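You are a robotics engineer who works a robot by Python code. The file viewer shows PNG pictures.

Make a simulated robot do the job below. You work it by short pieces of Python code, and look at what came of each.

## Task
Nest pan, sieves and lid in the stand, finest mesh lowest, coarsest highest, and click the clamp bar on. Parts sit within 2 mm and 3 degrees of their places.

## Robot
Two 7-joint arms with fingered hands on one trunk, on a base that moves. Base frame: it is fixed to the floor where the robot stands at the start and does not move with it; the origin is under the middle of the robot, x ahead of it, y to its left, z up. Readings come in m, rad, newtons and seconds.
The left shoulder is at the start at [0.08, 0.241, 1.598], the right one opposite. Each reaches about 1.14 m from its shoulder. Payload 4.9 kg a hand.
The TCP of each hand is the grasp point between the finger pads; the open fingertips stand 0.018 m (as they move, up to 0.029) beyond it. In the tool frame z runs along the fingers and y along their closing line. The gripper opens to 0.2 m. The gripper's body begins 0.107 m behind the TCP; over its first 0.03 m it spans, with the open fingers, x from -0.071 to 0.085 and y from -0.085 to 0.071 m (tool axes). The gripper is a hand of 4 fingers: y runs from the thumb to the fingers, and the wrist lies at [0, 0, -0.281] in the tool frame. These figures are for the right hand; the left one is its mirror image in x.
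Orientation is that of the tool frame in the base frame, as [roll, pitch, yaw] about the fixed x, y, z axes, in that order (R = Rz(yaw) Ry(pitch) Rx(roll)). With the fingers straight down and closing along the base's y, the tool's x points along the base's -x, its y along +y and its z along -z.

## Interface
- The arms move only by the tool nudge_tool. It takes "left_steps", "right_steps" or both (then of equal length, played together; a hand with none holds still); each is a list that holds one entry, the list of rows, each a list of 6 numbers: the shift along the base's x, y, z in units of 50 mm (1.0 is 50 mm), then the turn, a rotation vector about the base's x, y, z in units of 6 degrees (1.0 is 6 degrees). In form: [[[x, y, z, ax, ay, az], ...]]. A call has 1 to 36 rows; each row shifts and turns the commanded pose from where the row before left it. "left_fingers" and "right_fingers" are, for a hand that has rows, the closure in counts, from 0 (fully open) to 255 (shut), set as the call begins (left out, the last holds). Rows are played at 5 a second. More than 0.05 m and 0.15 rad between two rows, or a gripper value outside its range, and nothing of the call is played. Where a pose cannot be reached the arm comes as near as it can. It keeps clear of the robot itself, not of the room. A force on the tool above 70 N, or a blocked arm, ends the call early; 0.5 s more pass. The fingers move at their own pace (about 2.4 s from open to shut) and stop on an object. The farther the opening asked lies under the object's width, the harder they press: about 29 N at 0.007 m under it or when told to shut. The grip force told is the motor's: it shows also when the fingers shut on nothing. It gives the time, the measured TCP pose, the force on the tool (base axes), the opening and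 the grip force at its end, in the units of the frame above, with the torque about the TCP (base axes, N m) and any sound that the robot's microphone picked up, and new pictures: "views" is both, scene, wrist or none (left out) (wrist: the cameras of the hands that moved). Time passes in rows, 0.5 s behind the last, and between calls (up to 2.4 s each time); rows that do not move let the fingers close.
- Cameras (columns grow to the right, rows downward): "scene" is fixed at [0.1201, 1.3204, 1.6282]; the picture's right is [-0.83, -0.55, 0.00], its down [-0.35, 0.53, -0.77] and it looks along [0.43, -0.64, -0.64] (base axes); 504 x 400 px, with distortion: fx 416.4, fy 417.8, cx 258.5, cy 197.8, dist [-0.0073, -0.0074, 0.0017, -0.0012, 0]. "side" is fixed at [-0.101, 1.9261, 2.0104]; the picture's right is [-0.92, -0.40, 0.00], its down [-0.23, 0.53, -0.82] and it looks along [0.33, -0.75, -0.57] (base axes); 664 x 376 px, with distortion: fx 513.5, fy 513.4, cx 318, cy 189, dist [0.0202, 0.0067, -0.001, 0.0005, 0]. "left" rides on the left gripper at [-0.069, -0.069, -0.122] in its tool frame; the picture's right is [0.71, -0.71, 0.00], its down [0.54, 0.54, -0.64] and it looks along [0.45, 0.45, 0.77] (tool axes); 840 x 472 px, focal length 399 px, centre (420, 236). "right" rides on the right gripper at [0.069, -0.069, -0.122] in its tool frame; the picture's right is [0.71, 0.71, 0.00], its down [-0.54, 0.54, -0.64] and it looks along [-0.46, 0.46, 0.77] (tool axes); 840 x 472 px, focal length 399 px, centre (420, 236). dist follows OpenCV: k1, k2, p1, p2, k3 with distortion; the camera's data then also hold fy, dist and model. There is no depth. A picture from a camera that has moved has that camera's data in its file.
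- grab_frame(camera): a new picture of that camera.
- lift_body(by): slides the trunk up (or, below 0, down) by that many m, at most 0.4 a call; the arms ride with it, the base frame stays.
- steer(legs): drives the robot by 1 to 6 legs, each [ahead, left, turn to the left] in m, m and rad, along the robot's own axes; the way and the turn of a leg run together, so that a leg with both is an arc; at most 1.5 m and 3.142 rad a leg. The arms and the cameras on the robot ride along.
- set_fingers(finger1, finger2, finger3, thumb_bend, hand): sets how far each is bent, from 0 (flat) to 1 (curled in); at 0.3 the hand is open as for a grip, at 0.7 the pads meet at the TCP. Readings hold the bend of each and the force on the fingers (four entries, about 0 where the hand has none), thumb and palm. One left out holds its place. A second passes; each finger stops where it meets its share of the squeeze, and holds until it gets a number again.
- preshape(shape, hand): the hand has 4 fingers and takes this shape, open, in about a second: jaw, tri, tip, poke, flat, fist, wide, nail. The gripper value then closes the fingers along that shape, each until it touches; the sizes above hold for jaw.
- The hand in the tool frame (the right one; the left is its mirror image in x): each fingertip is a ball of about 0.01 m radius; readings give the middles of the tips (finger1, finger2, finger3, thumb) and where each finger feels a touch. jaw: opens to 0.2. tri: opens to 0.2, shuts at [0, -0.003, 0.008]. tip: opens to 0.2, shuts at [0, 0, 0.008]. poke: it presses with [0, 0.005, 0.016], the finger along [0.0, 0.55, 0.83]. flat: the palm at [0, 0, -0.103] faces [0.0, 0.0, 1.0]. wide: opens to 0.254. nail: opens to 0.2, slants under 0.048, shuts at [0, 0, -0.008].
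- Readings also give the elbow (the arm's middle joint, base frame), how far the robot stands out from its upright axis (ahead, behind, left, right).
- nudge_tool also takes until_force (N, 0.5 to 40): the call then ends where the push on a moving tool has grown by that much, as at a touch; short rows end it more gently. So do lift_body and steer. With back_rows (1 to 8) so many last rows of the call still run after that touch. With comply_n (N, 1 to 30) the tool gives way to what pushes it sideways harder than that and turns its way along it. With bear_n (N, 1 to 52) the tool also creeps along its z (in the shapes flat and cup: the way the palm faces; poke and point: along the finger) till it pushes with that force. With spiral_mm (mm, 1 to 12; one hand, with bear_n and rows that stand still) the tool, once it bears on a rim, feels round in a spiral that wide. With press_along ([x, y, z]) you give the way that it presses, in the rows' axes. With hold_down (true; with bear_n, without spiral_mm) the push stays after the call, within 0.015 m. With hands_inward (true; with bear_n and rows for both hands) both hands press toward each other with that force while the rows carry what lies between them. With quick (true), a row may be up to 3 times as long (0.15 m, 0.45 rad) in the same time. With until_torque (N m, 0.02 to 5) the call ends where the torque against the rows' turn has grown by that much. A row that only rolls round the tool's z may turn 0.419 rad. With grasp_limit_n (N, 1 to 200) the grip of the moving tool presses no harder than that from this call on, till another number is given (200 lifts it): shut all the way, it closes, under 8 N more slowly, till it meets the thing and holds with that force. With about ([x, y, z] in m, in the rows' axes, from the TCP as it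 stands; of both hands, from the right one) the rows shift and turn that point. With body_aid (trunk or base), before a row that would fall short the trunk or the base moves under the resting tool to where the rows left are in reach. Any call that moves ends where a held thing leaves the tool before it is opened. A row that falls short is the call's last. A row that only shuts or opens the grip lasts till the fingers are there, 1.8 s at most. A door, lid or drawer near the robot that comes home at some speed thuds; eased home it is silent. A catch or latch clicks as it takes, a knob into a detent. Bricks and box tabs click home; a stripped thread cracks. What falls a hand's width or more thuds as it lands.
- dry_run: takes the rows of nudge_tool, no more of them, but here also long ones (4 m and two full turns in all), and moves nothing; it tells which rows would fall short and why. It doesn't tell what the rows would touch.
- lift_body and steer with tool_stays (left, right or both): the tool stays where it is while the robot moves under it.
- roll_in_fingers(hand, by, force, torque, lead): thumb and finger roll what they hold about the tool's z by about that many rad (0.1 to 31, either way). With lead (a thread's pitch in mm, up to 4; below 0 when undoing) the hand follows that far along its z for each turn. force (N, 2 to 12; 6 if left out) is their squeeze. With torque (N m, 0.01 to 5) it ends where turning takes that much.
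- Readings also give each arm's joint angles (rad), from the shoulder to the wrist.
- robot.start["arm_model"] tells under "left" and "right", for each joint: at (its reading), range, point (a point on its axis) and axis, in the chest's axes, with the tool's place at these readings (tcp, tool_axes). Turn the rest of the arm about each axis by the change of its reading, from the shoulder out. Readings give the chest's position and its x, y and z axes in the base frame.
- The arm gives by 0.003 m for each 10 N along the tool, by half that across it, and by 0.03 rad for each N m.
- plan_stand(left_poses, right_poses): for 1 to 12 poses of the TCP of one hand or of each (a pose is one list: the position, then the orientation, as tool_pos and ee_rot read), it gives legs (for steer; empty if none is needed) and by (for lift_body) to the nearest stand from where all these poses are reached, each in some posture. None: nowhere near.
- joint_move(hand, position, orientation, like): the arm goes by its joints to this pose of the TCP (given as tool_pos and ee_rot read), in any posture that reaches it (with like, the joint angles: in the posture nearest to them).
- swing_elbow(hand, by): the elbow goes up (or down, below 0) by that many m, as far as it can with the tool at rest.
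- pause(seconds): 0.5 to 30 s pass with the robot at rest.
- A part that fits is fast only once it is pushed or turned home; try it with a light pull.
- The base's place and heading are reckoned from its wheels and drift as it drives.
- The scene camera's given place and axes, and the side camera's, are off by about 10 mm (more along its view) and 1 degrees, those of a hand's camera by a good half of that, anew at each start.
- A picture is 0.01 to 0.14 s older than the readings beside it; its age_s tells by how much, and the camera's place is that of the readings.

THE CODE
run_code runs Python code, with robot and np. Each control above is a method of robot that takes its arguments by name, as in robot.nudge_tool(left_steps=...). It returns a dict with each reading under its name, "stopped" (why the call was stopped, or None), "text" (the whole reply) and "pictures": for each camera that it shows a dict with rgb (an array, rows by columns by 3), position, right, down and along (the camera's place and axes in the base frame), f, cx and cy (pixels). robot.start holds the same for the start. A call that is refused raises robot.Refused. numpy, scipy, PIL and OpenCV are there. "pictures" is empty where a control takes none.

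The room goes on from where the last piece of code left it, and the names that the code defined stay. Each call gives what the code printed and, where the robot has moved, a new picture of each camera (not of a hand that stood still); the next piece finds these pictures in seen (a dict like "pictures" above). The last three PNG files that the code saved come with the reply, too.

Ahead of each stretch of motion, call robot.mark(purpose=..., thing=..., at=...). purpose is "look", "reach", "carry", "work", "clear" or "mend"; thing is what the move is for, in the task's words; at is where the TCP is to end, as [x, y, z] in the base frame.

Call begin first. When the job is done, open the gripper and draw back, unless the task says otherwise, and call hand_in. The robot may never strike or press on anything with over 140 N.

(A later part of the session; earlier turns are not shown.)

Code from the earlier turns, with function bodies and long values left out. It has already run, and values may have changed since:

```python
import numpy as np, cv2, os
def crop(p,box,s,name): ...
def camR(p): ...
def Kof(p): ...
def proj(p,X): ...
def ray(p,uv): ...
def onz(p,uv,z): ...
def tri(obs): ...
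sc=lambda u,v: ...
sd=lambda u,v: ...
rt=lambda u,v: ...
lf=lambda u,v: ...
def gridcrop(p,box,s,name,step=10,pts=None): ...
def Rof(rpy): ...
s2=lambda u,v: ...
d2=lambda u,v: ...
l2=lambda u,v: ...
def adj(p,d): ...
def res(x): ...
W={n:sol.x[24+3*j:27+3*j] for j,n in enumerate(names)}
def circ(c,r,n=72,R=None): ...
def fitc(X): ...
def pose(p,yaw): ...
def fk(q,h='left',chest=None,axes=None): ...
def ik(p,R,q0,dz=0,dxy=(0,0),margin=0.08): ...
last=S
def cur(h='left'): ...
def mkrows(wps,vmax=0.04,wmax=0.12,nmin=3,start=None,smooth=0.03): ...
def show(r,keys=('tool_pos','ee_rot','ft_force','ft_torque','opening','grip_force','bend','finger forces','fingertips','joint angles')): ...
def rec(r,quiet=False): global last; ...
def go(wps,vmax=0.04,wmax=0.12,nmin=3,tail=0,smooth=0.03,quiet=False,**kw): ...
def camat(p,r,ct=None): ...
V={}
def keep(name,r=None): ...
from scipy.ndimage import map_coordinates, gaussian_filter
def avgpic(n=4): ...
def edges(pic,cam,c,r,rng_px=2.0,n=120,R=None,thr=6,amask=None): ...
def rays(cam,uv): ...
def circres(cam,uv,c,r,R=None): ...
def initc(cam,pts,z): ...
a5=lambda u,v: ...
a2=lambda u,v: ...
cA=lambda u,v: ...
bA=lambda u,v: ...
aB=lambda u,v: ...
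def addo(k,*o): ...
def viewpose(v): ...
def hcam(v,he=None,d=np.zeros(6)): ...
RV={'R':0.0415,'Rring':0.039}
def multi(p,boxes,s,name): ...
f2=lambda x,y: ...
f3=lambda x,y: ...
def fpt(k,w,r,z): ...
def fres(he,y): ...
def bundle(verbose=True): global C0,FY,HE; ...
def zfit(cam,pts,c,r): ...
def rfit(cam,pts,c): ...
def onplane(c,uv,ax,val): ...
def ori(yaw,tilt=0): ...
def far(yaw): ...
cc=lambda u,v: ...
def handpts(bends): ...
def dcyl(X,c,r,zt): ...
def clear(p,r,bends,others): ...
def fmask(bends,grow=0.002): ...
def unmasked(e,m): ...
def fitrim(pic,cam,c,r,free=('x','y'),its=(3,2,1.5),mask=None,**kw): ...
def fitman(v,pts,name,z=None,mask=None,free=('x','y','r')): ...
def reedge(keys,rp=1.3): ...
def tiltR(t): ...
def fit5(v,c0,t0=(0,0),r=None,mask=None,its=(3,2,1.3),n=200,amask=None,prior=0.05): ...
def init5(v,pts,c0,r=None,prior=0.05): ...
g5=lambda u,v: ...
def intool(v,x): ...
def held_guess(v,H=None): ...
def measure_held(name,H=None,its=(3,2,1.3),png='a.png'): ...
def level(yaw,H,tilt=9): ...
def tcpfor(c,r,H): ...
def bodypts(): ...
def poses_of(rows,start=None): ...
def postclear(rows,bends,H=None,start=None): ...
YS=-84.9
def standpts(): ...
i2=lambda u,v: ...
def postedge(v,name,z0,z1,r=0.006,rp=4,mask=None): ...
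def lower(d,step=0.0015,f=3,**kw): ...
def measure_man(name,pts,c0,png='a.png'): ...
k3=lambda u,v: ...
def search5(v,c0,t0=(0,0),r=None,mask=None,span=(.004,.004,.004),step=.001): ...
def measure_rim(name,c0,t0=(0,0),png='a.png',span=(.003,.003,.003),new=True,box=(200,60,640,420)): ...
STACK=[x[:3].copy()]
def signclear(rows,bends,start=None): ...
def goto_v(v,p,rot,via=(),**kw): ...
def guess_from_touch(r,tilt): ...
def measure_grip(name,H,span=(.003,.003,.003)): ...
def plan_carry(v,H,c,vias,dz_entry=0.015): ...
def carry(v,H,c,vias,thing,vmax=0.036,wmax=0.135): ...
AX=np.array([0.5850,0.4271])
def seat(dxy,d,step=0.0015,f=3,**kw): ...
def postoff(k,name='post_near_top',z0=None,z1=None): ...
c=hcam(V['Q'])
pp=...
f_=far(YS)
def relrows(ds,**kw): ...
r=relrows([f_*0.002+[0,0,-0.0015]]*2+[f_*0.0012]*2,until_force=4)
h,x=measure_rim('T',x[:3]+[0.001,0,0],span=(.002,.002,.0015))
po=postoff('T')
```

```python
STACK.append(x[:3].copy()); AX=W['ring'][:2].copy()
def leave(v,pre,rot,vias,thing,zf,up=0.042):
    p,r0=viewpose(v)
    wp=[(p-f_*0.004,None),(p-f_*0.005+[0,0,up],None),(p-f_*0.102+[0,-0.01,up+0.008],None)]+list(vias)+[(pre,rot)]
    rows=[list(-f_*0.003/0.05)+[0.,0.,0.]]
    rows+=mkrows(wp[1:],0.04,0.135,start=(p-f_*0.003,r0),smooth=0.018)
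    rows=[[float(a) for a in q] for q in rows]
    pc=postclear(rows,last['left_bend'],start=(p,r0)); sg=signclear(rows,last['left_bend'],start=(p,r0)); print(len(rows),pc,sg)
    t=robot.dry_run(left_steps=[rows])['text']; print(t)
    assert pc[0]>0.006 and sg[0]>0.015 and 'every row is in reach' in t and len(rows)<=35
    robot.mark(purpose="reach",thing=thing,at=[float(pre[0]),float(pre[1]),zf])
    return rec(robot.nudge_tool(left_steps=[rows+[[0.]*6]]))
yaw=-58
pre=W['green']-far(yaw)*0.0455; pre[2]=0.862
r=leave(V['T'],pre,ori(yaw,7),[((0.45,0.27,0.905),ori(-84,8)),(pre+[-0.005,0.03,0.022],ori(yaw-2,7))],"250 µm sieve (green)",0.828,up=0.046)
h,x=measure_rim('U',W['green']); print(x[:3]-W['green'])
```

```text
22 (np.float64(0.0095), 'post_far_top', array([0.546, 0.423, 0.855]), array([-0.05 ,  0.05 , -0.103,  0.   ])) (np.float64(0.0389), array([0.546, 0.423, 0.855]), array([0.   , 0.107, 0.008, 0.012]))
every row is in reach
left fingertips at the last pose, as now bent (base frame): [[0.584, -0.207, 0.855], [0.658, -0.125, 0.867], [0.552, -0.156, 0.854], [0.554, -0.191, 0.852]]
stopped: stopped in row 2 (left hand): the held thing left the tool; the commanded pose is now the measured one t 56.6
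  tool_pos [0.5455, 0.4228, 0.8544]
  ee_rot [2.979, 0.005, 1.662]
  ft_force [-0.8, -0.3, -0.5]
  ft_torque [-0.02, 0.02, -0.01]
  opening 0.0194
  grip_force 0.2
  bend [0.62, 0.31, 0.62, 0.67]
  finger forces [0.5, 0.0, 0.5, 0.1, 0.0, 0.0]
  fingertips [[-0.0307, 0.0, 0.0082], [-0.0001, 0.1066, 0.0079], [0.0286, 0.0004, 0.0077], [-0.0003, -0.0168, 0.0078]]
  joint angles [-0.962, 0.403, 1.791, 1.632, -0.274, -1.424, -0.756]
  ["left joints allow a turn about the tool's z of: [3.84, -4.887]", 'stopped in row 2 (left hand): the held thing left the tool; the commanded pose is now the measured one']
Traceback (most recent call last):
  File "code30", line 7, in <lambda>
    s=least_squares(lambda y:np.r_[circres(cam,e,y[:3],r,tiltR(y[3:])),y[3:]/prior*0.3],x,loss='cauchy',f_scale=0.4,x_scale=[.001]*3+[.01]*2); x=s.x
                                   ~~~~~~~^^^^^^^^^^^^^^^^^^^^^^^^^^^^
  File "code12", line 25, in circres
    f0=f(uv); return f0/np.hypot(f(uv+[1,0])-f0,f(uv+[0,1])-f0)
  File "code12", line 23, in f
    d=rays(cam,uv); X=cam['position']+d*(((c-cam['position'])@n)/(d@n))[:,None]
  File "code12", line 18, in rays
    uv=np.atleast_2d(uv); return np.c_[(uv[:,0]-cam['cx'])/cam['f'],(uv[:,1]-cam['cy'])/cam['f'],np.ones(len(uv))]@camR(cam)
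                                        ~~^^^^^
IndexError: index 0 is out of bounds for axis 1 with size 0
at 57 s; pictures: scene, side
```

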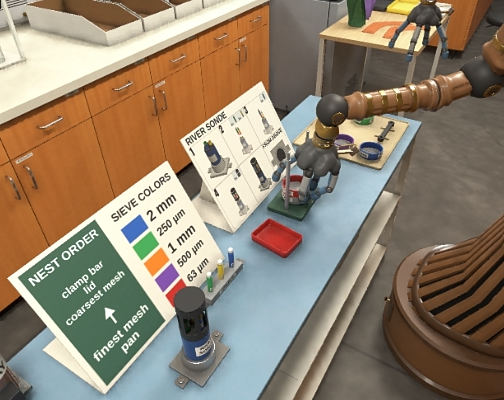

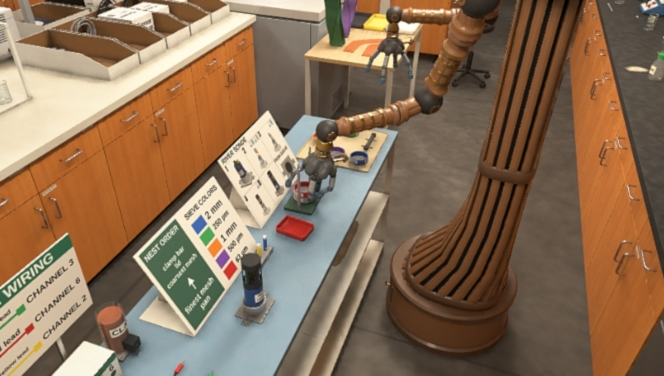

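```python
robot.mark(purpose="clear",thing="63 µm sieve (red)",at=[0.445,0.405,0.91])
r=rec(robot.set_fingers(finger1=0.60,finger3=0.60,hand='left')); print(r.get('left_touch'))
h,x=measure_rim('T2',STACK[-1],span=(.002,.002,.0015)); po=postoff('T2'); print('err',x[:2]-W['ring'][:2],po)
```

```text
stopped: None t 57.7
  tool_pos [0.5459, 0.4226, 0.8544]
  ee_rot [2.976, 0.003, 1.66]
  ft_force [-0.9, -0.7, 0.1]
  ft_torque [0.01, 0.0, 0.02]
  opening 0.024
  grip_force 0.0
  bend [0.6, 0.31, 0.6, 0.67]
  finger forces [0.0, 0.0, 0.1, 0.0, 0.1, 0.0]
  fingertips [[-0.0352, -0.0004, 0.008], [-0.0001, 0.1066, 0.0079], [0.0333, 0.0005, 0.0084], [-0.0003, -0.0168, 0.0078]]
  joint angles [-0.962, 0.403, 1.791, 1.632, -0.274, -1.424, -0.756]
None
rim [0.5864 0.4274 0.8695] tilt deg [ 0.02 -0.01] 184 0.19 in tool (array([ 0.0001,  0.0427, -0.0082]), array([-0.003 ,  0.1649, -0.9863]))
err [ 0.0009 -0.    ] (np.float64(-0.0002466746658798479), 11, array([-0.8002,  0.5997]))
at 58 s; pictures: scene, left, side, a.png
```

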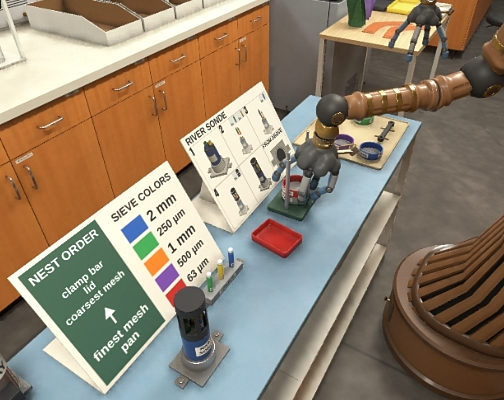

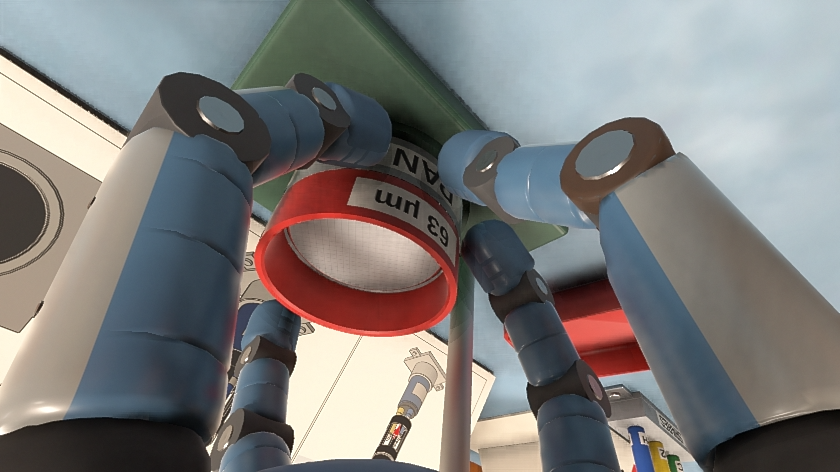

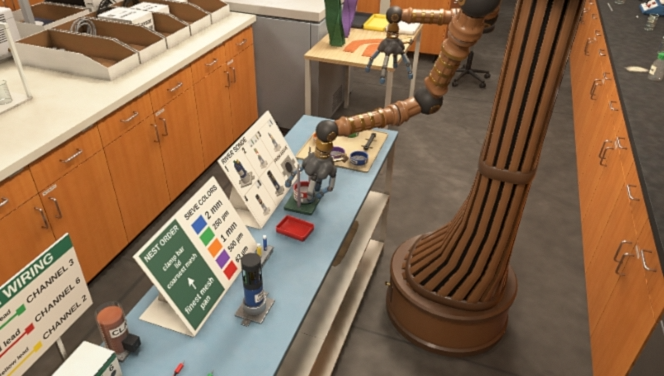

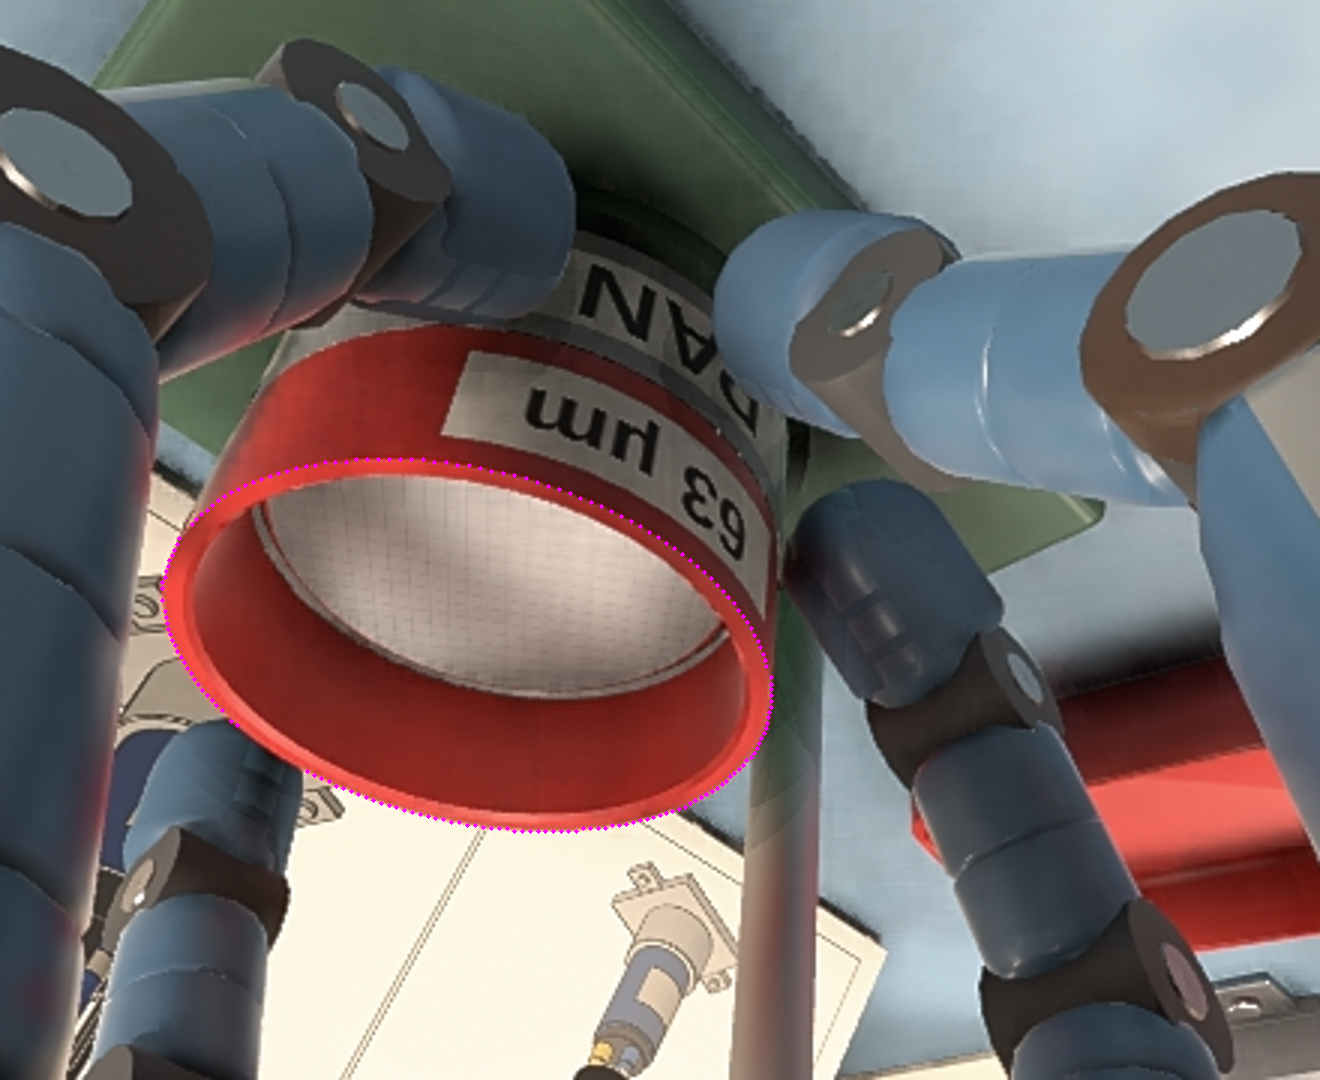

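```python
STACK[-1]=x[:3].copy()
print(clear(np.r_[pre[:2],0.828],ori(yaw,7),last['left_bend'],['purple','orange','blue','bar','lid']))
r=leave(V['T2'],pre,ori(yaw,7),[((0.45,0.27,0.905),ori(-84,8)),(pre+[-0.005,0.03,0.022],ori(yaw-2,7))],"250 µm sieve (green)",0.828,up=0.046)
if not r['stopped']:
    h,x=measure_rim('U',W['green']); print(x[:3]-W['green'])
```

```text
{'purple': np.float64(0.14689552544782428), 'orange': np.float64(0.04414570354104906), 'blue': np.float64(0.13742747765703384), 'bar': np.float64(0.0219689079450317), 'lid': np.float64(0.017232118350298024)}
22 (np.float64(0.0094), 'post_near_top', array([0.546, 0.424, 0.854]), array([ 0.05 ,  0.05 , -0.103,  0.   ])) (np.float64(0.0387), array([0.546, 0.424, 0.854]), array([0.   , 0.107, 0.008, 0.012]))
every row is in reach
left fingertips at the last pose, as now bent (base frame): [[0.586, -0.212, 0.855], [0.658, -0.126, 0.868], [0.55, -0.153, 0.854], [0.554, -0.191, 0.853]]
stopped: None t 62.7
  tool_pos [0.5678, -0.1841, 0.8623]
  ee_rot [3.019, 0.001, 2.131]
  ft_force [-0.3, -0.1, -0.3]
  ft_torque [0.03, 0.04, 0.02]
  opening 0.024
  grip_force 0.3
  bend [0.6, 0.31, 0.6, 0.67]
  finger forces [0.0, 0.0, 0.1, 0.1, 0.0, 0.0]
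  fingertips [[-0.0352, -0.0004, 0.008], [-0.0001, 0.1066, 0.0079], [0.0349, -0.0003, 0.0081], [-0.0003, -0.0168, 0.0078]]
  joint angles [-1.365, 1.082, 1.986, 1.091, -1.356, -0.908, 0.693]
  ["left joints allow a turn about the tool's z of: [3.84, -2.269]"]
rim [ 0.6065 -0.1585  0.8339] tilt deg [ 0.02 -0.05] 147 0.16 in tool (array([0.0004, 0.0428, 0.0333]), array([-0.0009,  0.1223, -0.9925]))
[ 0.0011 -0.0013 -0.0003]
at 63 s; pictures: scene, left, side, a.png
```

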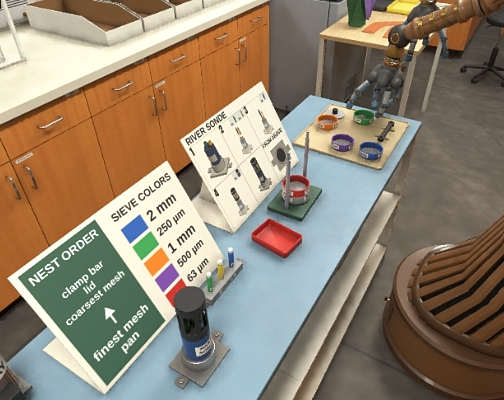

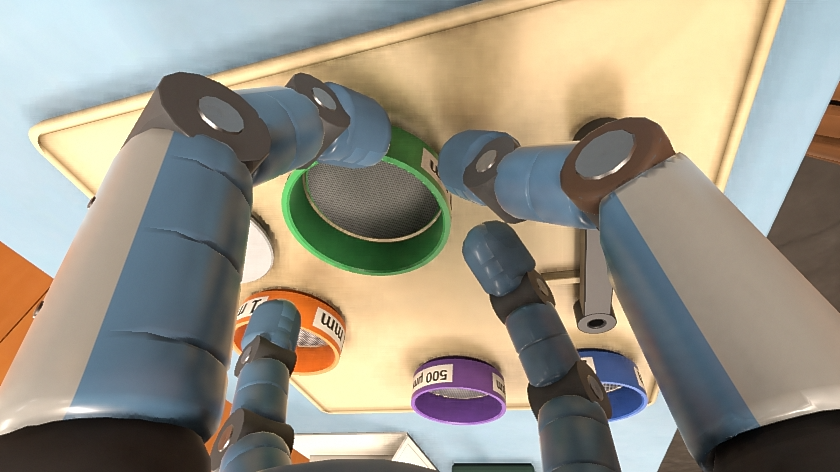

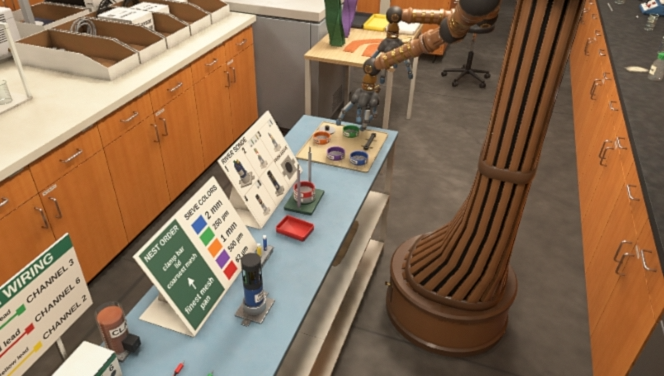

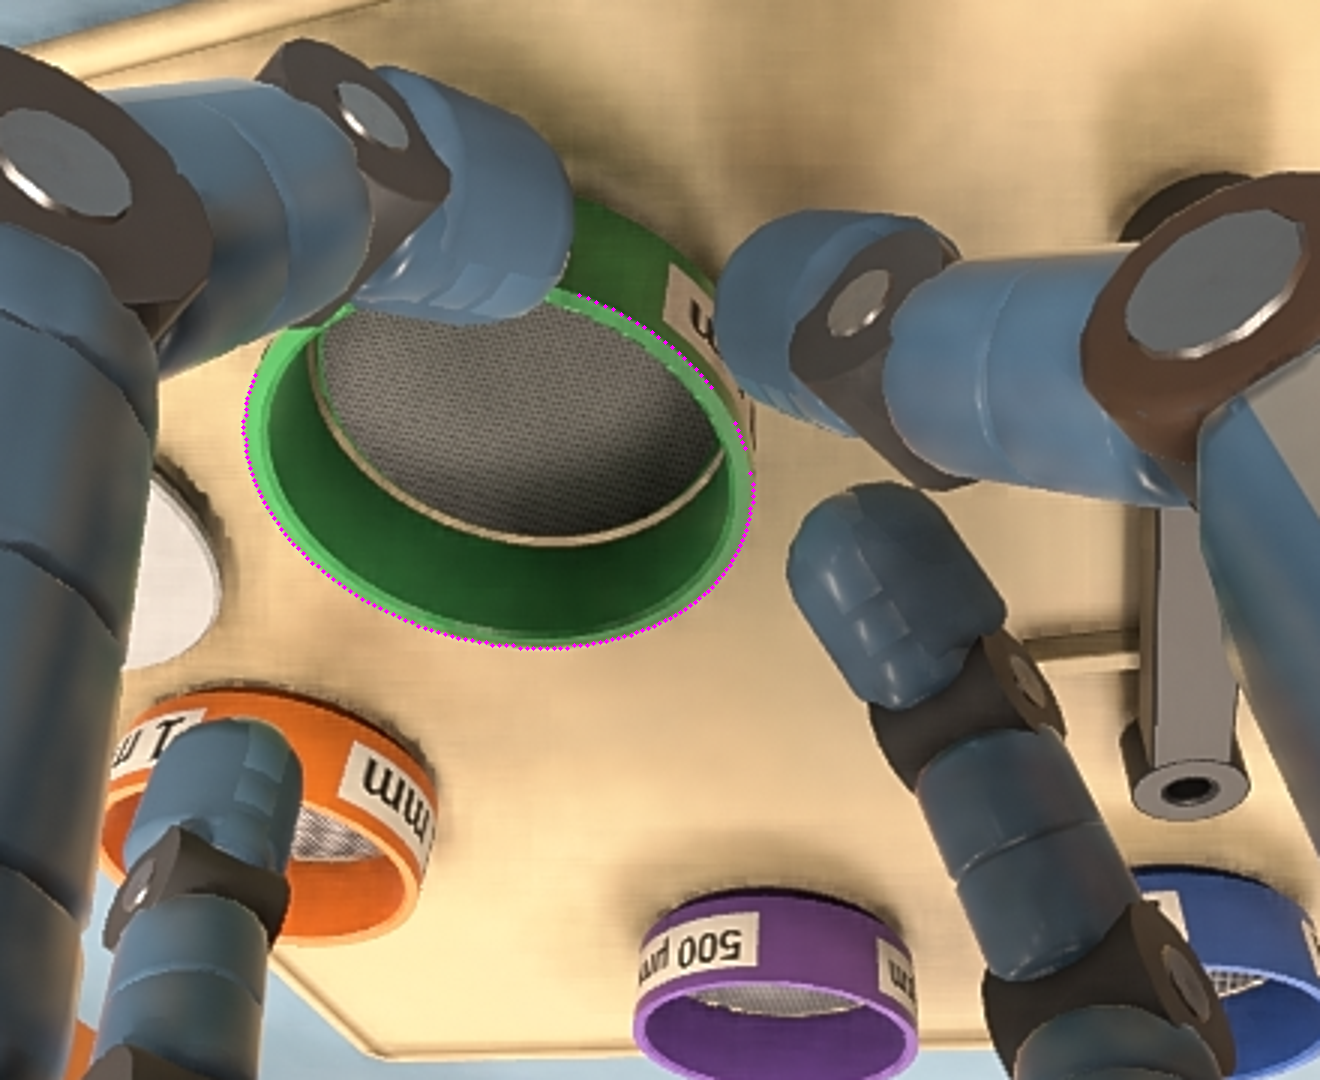

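```python
print('bead',onz(hcam(V['U']),(200+250/3,60+38/3),0.807),onz(hcam(V['U']),(200+120/3,60+72/3),0.807))
tgt=x[:3]-far(yaw)*0.0455+[0,0,-0.0062]
r=goto_v(V['U'],tgt,ori(yaw,7),vmax=0.008,until_force=4,tail=0)
h,x=measure_rim('U2',x[:3],png=None)
if not r['stopped'] and r.get('left_touch') is None and abs(h[0][0])<0.002 and abs(h[0][1]-0.0455)<0.003:
    r=rec(robot.set_fingers(finger2=0.39,thumb_bend=0.745,hand='left')); print(r.get('left_touch'))
    HELD,x=measure_grip('U3',guess_from_touch(r,8.5))
```

```text
bead [ 0.6272 -0.225   0.807 ] [ 0.6491 -0.224   0.807 ]
stopped: None t 65.3
  tool_pos [0.5683, -0.1819, 0.8305]
  ee_rot [3.019, 0.002, 2.131]
  ft_force [-0.1, 0.8, 0.4]
  ft_torque [-0.02, 0.0, 0.01]
  opening 0.024
  grip_force 0.1
  bend [0.6, 0.31, 0.6, 0.67]
  finger forces [0.0, 0.0, 0.1, 0.0, 0.0, 0.0]
  fingertips [[-0.0352, -0.0004, 0.008], [-0.0001, 0.1066, 0.0079], [0.0349, -0.0003, 0.0081], [-0.0003, -0.0168, 0.0078]]
  joint angles [-1.321, 1.035, 1.988, 0.986, -1.377, -0.864, 0.747]
  ["left joints allow a turn about the tool's z of: [3.84, -2.269]"]
  touch None
rim [ 0.606  -0.1578  0.8343] tilt deg [-0.02 -0.03] 190 0.16 in tool (array([-0.0008,  0.046 ,  0.001 ]), array([-0.0015,  0.1227, -0.9924]))
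stopped: None t 66.6
  tool_pos [0.5684, -0.1817, 0.8303]
  ee_rot [3.019, 0.001, 2.131]
  ft_force [0.8, 0.6, 0.1]
  ft_torque [0.0, 0.04, 0.0]
  opening 0.0205
  grip_force 0.7
  bend [0.6, 0.35, 0.6, 0.77]
  finger forces [0.0, 0.6, 0.0, 0.0, 0.6, 0.0]
  fingertips [[-0.0352, -0.0004, 0.008], [0.0008, 0.097, 0.0085], [0.0349, -0.0003, 0.0081], [-0.0002, -0.0012, 0.0032]]
  joint angles [-1.319, 1.035, 1.988, 0.984, -1.379, -0.866, 0.747]
[None, [-0.0009, 0.0882, 0.007], None, [0.0016, 0.0069, 0.0049]]
rim [ 0.6083 -0.1547  0.8321] tilt deg [0.75 1.08] 102 0.29 in tool (array([0.0004, 0.0492, 0.0034]), array([-0.0225,  0.132 , -0.991 ]))
at 67 s; pictures: scene, left, side, a.png
```

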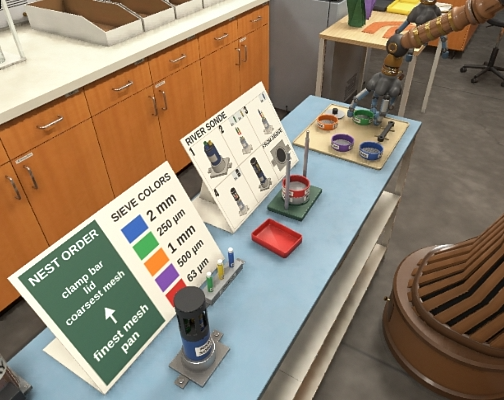

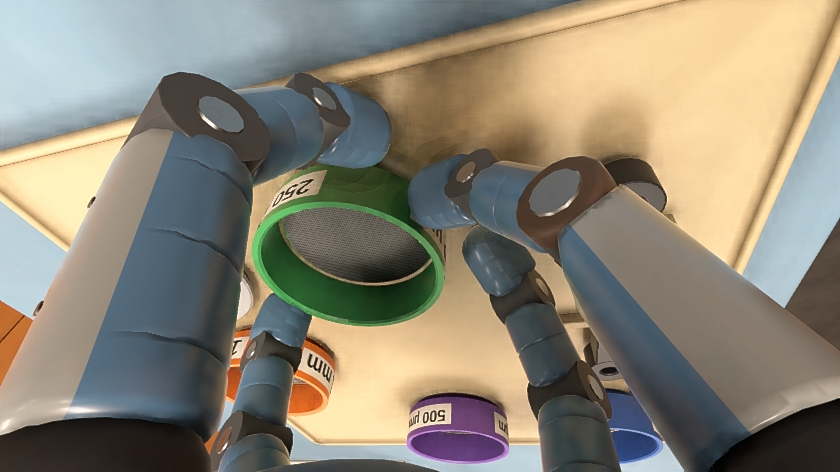

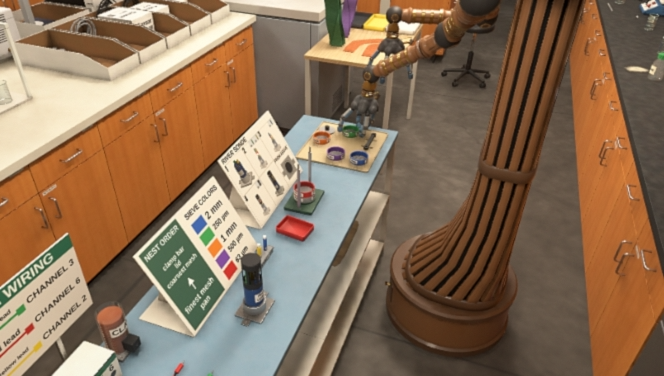

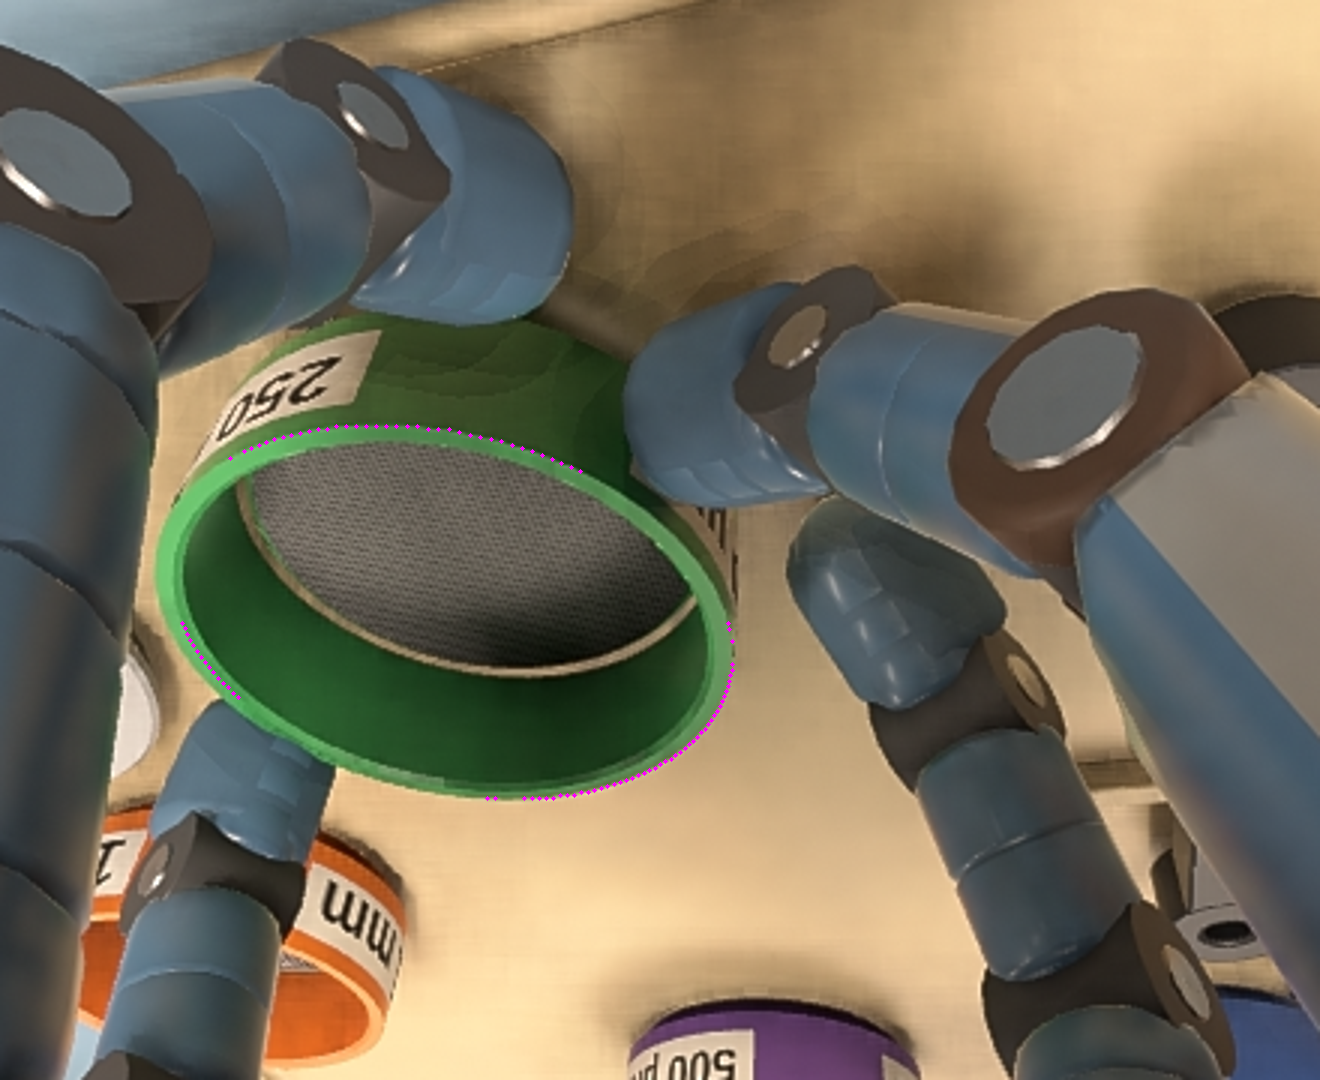

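```python
r=rec(robot.pause(seconds=0.8)); print(r.get('left_touch'))
def search5(v,c0,t0=(0,0),r=None,mask=None,span=(.004,.004,.004),step=.001):
    """coarse search of the rim: outer edge together with the edge 2.4 mm inside it"""
    cam=hcam(v); r=r or RV['R']; img=gaussian_filter(v['pic']['rgb'].astype(float),(0.9,0.9,0))
    gy,gx=np.gradient(img,axis=(0,1)); best=[]
    rg=[np.arange(-s,s+1e-9,step) for s in span]
    D=np.array(np.meshgrid(*rg)).reshape(3,-1).T
    for dt in [(0,0),(.015,0),(-.015,0),(0,.015),(0,-.015)]:
        t_=np.array(t0)+dt; sc=0
        for rr,wt in ((r,1),(r-0.0024,0.7)):
            L=circ(c0,rr,90,tiltR(t_)); uv=proj(cam,(D[:,None]+L[None]).reshape(-1,3)).reshape(len(D),90,2)
            t=np.roll(uv,-1,1)-np.roll(uv,1,1); t/=np.linalg.norm(t,axis=2)[...,None]
            i=np.clip(uv[...,1].astype(int),0,471); j=np.clip(uv[...,0].astype(int),0,839)
            g=np.linalg.norm(gx[i,j]*t[...,1:2]-gy[i,j]*t[...,0:1],axis=2)
            if mask is not None: g=g*~mask[i,j]
            sc=sc+wt*np.sqrt(np.minimum(g,25)).mean(1)
        k=sc.argmax(); best.append((sc[k],*(np.array(c0)+D[k]),*t_))
    best.sort(reverse=True); return np.array(best[0][1:])
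def measure_rim(name,c0,t0=(0,0),png='a.png',span=(.003,.003,.003),new=True,box=(200,60,640,420)):
    if new: v=keep(name); v['pic']=avgpic(3)
    v=V[name]; m=fmask(v['r']['left_bend'],-0.002)
    c=search5(v,c0,t0,mask=m,span=span,step=.0006); x,e,sd_=fit5(v,c[:3],c[3:],mask=m,its=(2,1.5,1.2))
    h=intool(v,x); print('rim',x[:3],'tilt deg',np.degrees(x[3:]).round(2),len(e),sd_,'in tool',h)
    if png: gridcrop(v['pic'],box,3,png,pts=e)
    return h,x
HELD,x=measure_grip('U4',guess_from_touch(r,8))
```

```text
stopped: None t 67.4
  tool_pos [0.5682, -0.1818, 0.8303]
  ee_rot [3.019, 0.001, 2.131]
  ft_force [0.5, 0.8, 0.3]
  ft_torque [0.01, 0.0, 0.02]
  opening 0.0207
  grip_force 3.0
  bend [0.6, 0.37, 0.6, 0.71]
  finger forces [0.1, 3.6, 0.1, 0.0, 3.6, 0.0]
  fingertips [[-0.0352, -0.0004, 0.008], [-0.0004, 0.0917, 0.0087], [0.0349, -0.0003, 0.0081], [-0.0001, -0.0052, 0.0018]]
  joint angles [-1.319, 1.035, 1.986, 0.984, -1.379, -0.866, 0.747]
[None, [0.0005, 0.0839, 0.008], None, [0.0015, 0.0026, 0.0028]]
rim [ 0.6038 -0.1589  0.8349] tilt deg [-0.45  0.71] 174 0.16 in tool (array([-0.0006,  0.0437, -0.0001]), array([-0.0013,  0.1376, -0.9905]))
at 67 s; pictures: scene, side, a.png
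```

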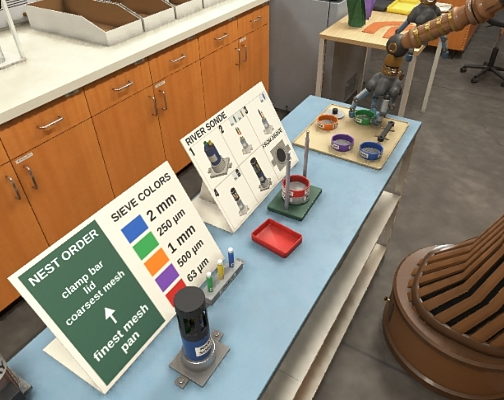

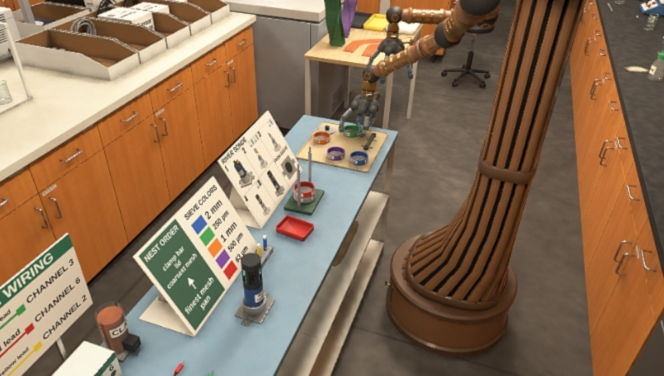

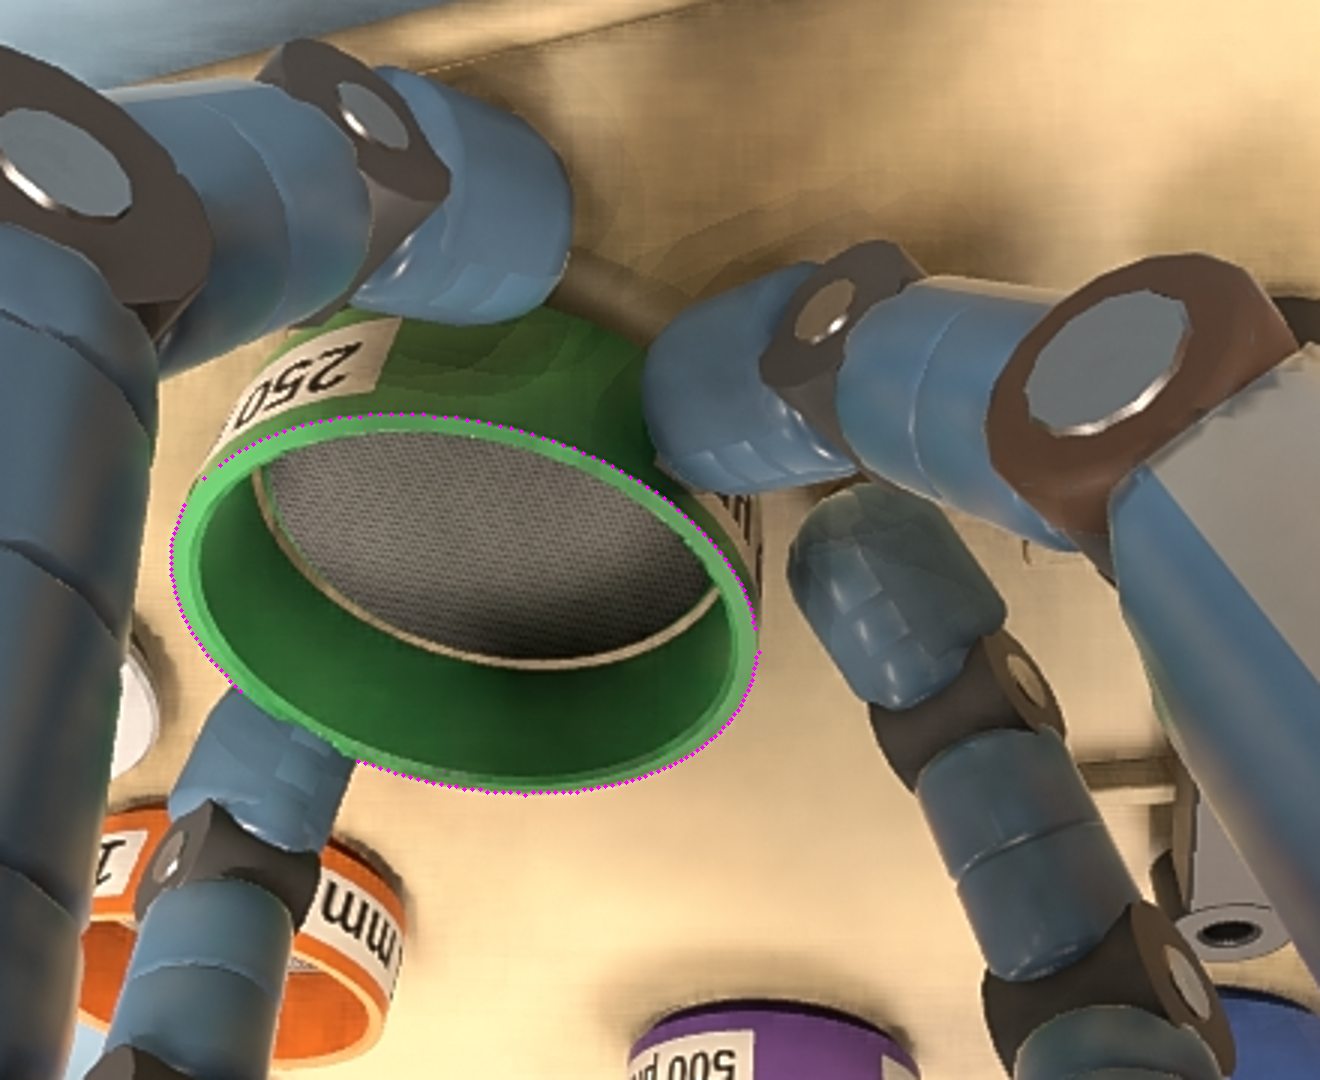

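```python
r=rec(robot.set_fingers(finger2=0.39,thumb_bend=0.745,hand='left')); print(r.get('left_touch'))
HELD,x=measure_grip('U5',guess_from_touch(r,8.5))
```

```text
stopped: None t 68.3
  tool_pos [0.5684, -0.1817, 0.8303]
  ee_rot [3.019, 0.001, 2.131]
  ft_force [-0.8, -0.4, 0.9]
  ft_torque [-0.03, 0.0, -0.02]
  opening 0.022
  grip_force 7.6
  bend [0.6, 0.35, 0.6, 0.75]
  finger forces [0.1, 7.4, 0.0, 0.0, 7.3, 0.0]
  fingertips [[-0.0352, -0.0004, 0.008], [0.0001, 0.0989, 0.0053], [0.0349, -0.0003, 0.0081], [0.0, 0.0035, -0.0028]]
  joint angles [-1.319, 1.035, 1.988, 0.984, -1.379, -0.866, 0.747]
[None, [0.0009, 0.0919, 0.0032], None, [0.0012, 0.0108, -0.0016]]
rim [ 0.61   -0.1543  0.8398] tilt deg [-1.72  2.76] 156 0.17 in tool (array([-0.0001,  0.0517, -0.0041]), array([-0.0015,  0.1788, -0.9839]))
at 68 s; pictures: scene, side, a.png
```

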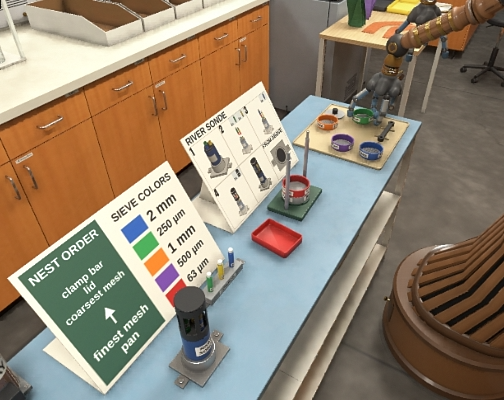

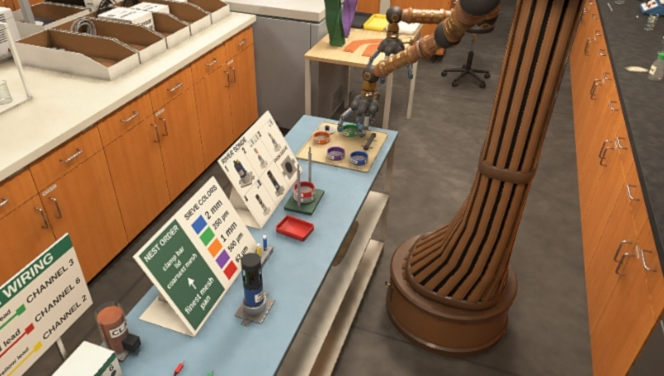

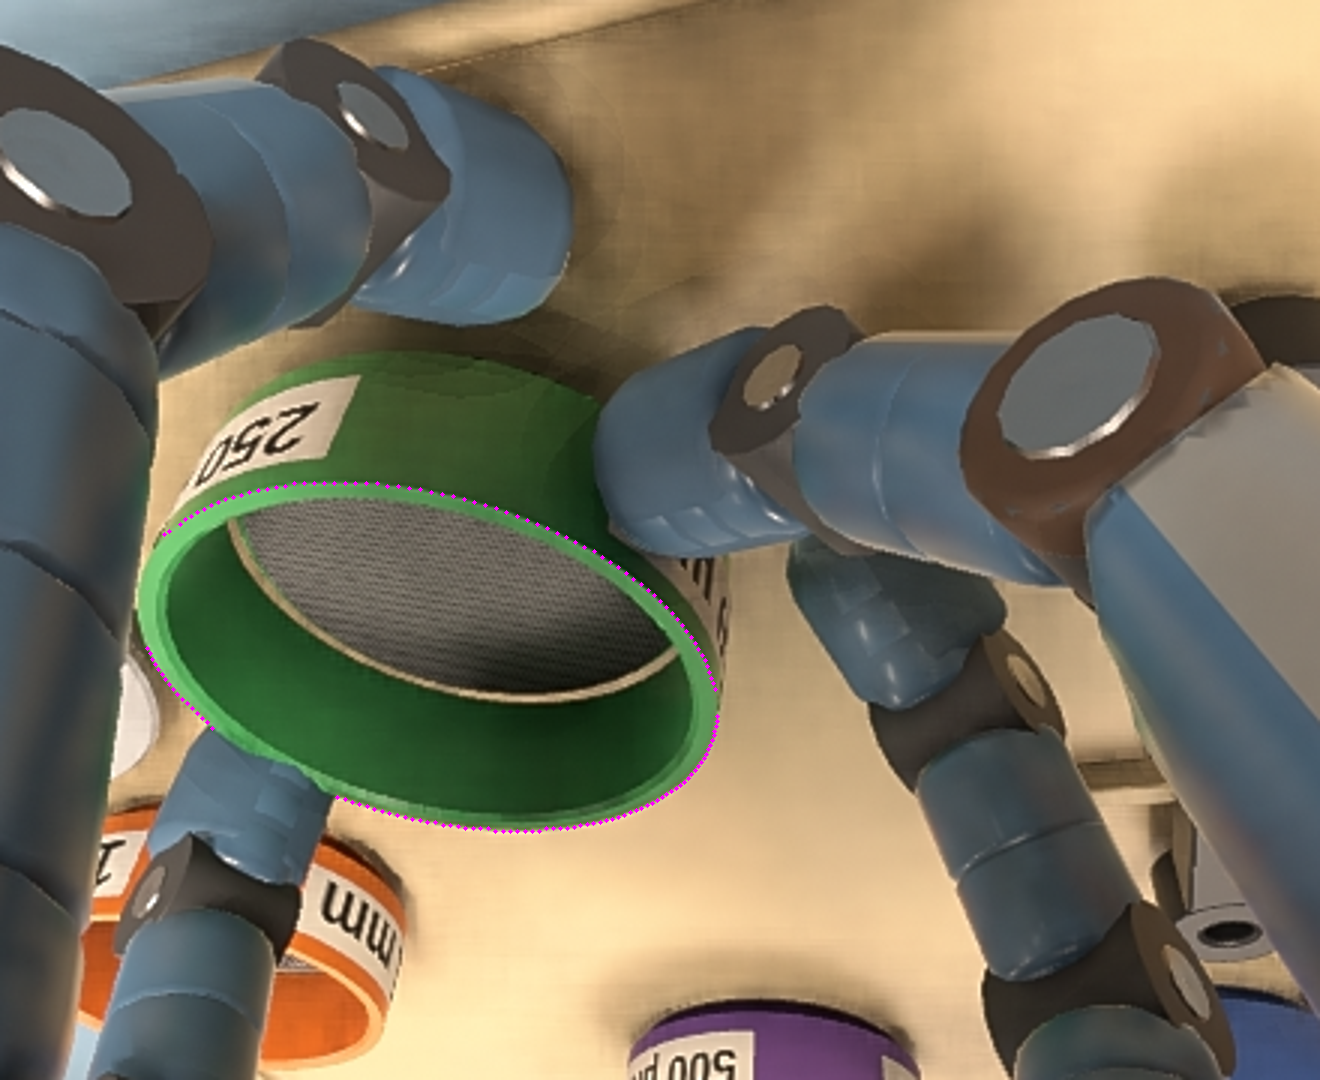

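```python
p,r0=viewpose(V['U5'])
r=carry(V['U5'],HELD,np.r_[AX,0.907],[(p+[0,0,0.035],None),(p+[-0.015,0.04,0.07],level(-62,HELD)),((0.455,0.25,0.925),level(-84,HELD))],"250 µm sieve (green)",vmax=0.034)
if not r['stopped']:
    HELD,x=measure_grip('W1',HELD,span=(.002,.002,.002)); po=postoff('W1'); print('err',x[:2]-AX,po)
```

```text
29 (np.float64(0.0148), 'post_near_top', array([0.536, 0.423, 0.894]), array([-0.   ,  0.052, -0.004,  0.043])) (np.float64(0.0761), array([0.536, 0.423, 0.894]), array([0.   , 0.097, 0.01 , 0.012]))
every row is in reach
left fingertips at the last pose, as now bent (base frame): [[0.541, 0.388, 0.885], [0.634, 0.432, 0.904], [0.535, 0.458, 0.885], [0.539, 0.423, 0.896]]
stopped: None t 75.2
  tool_pos [0.5362, 0.4233, 0.8926]
  ee_rot [2.962, -0.002, 1.656]
  ft_force [0.3, -0.6, 0.3]
  ft_torque [-0.03, 0.03, -0.01]
  opening 0.0219
  grip_force 7.0
  bend [0.6, 0.35, 0.6, 0.77]
  finger forces [0.1, 6.6, 0.0, 0.0, 6.6, 0.0]
  fingertips [[-0.0352, -0.0004, 0.008], [0.0015, 0.0993, 0.006], [0.0349, -0.0003, 0.0081], [0.0007, 0.0037, -0.0028]]
  joint angles [-1.063, 0.37, 1.831, 1.752, -0.237, -1.511, -0.73]
  ["left joints allow a turn about the tool's z of: [2.618, -4.887]"]
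  touch [None, [0.0006, 0.0922, 0.0027], None, [0.0019, 0.0105, -0.0017]]
rim [0.5865 0.4274 0.9057] tilt deg [0.18 0.31] 148 0.16 in tool (array([ 0.    ,  0.052 , -0.0042]), array([-0.0008,  0.1839, -0.983 ]))
err [0.0011 0.    ] (np.float64(0.00017538077969432743), 14, array([-0.7717,  0.636 ]))
at 75 s; pictures: scene, left, side, a.png
```

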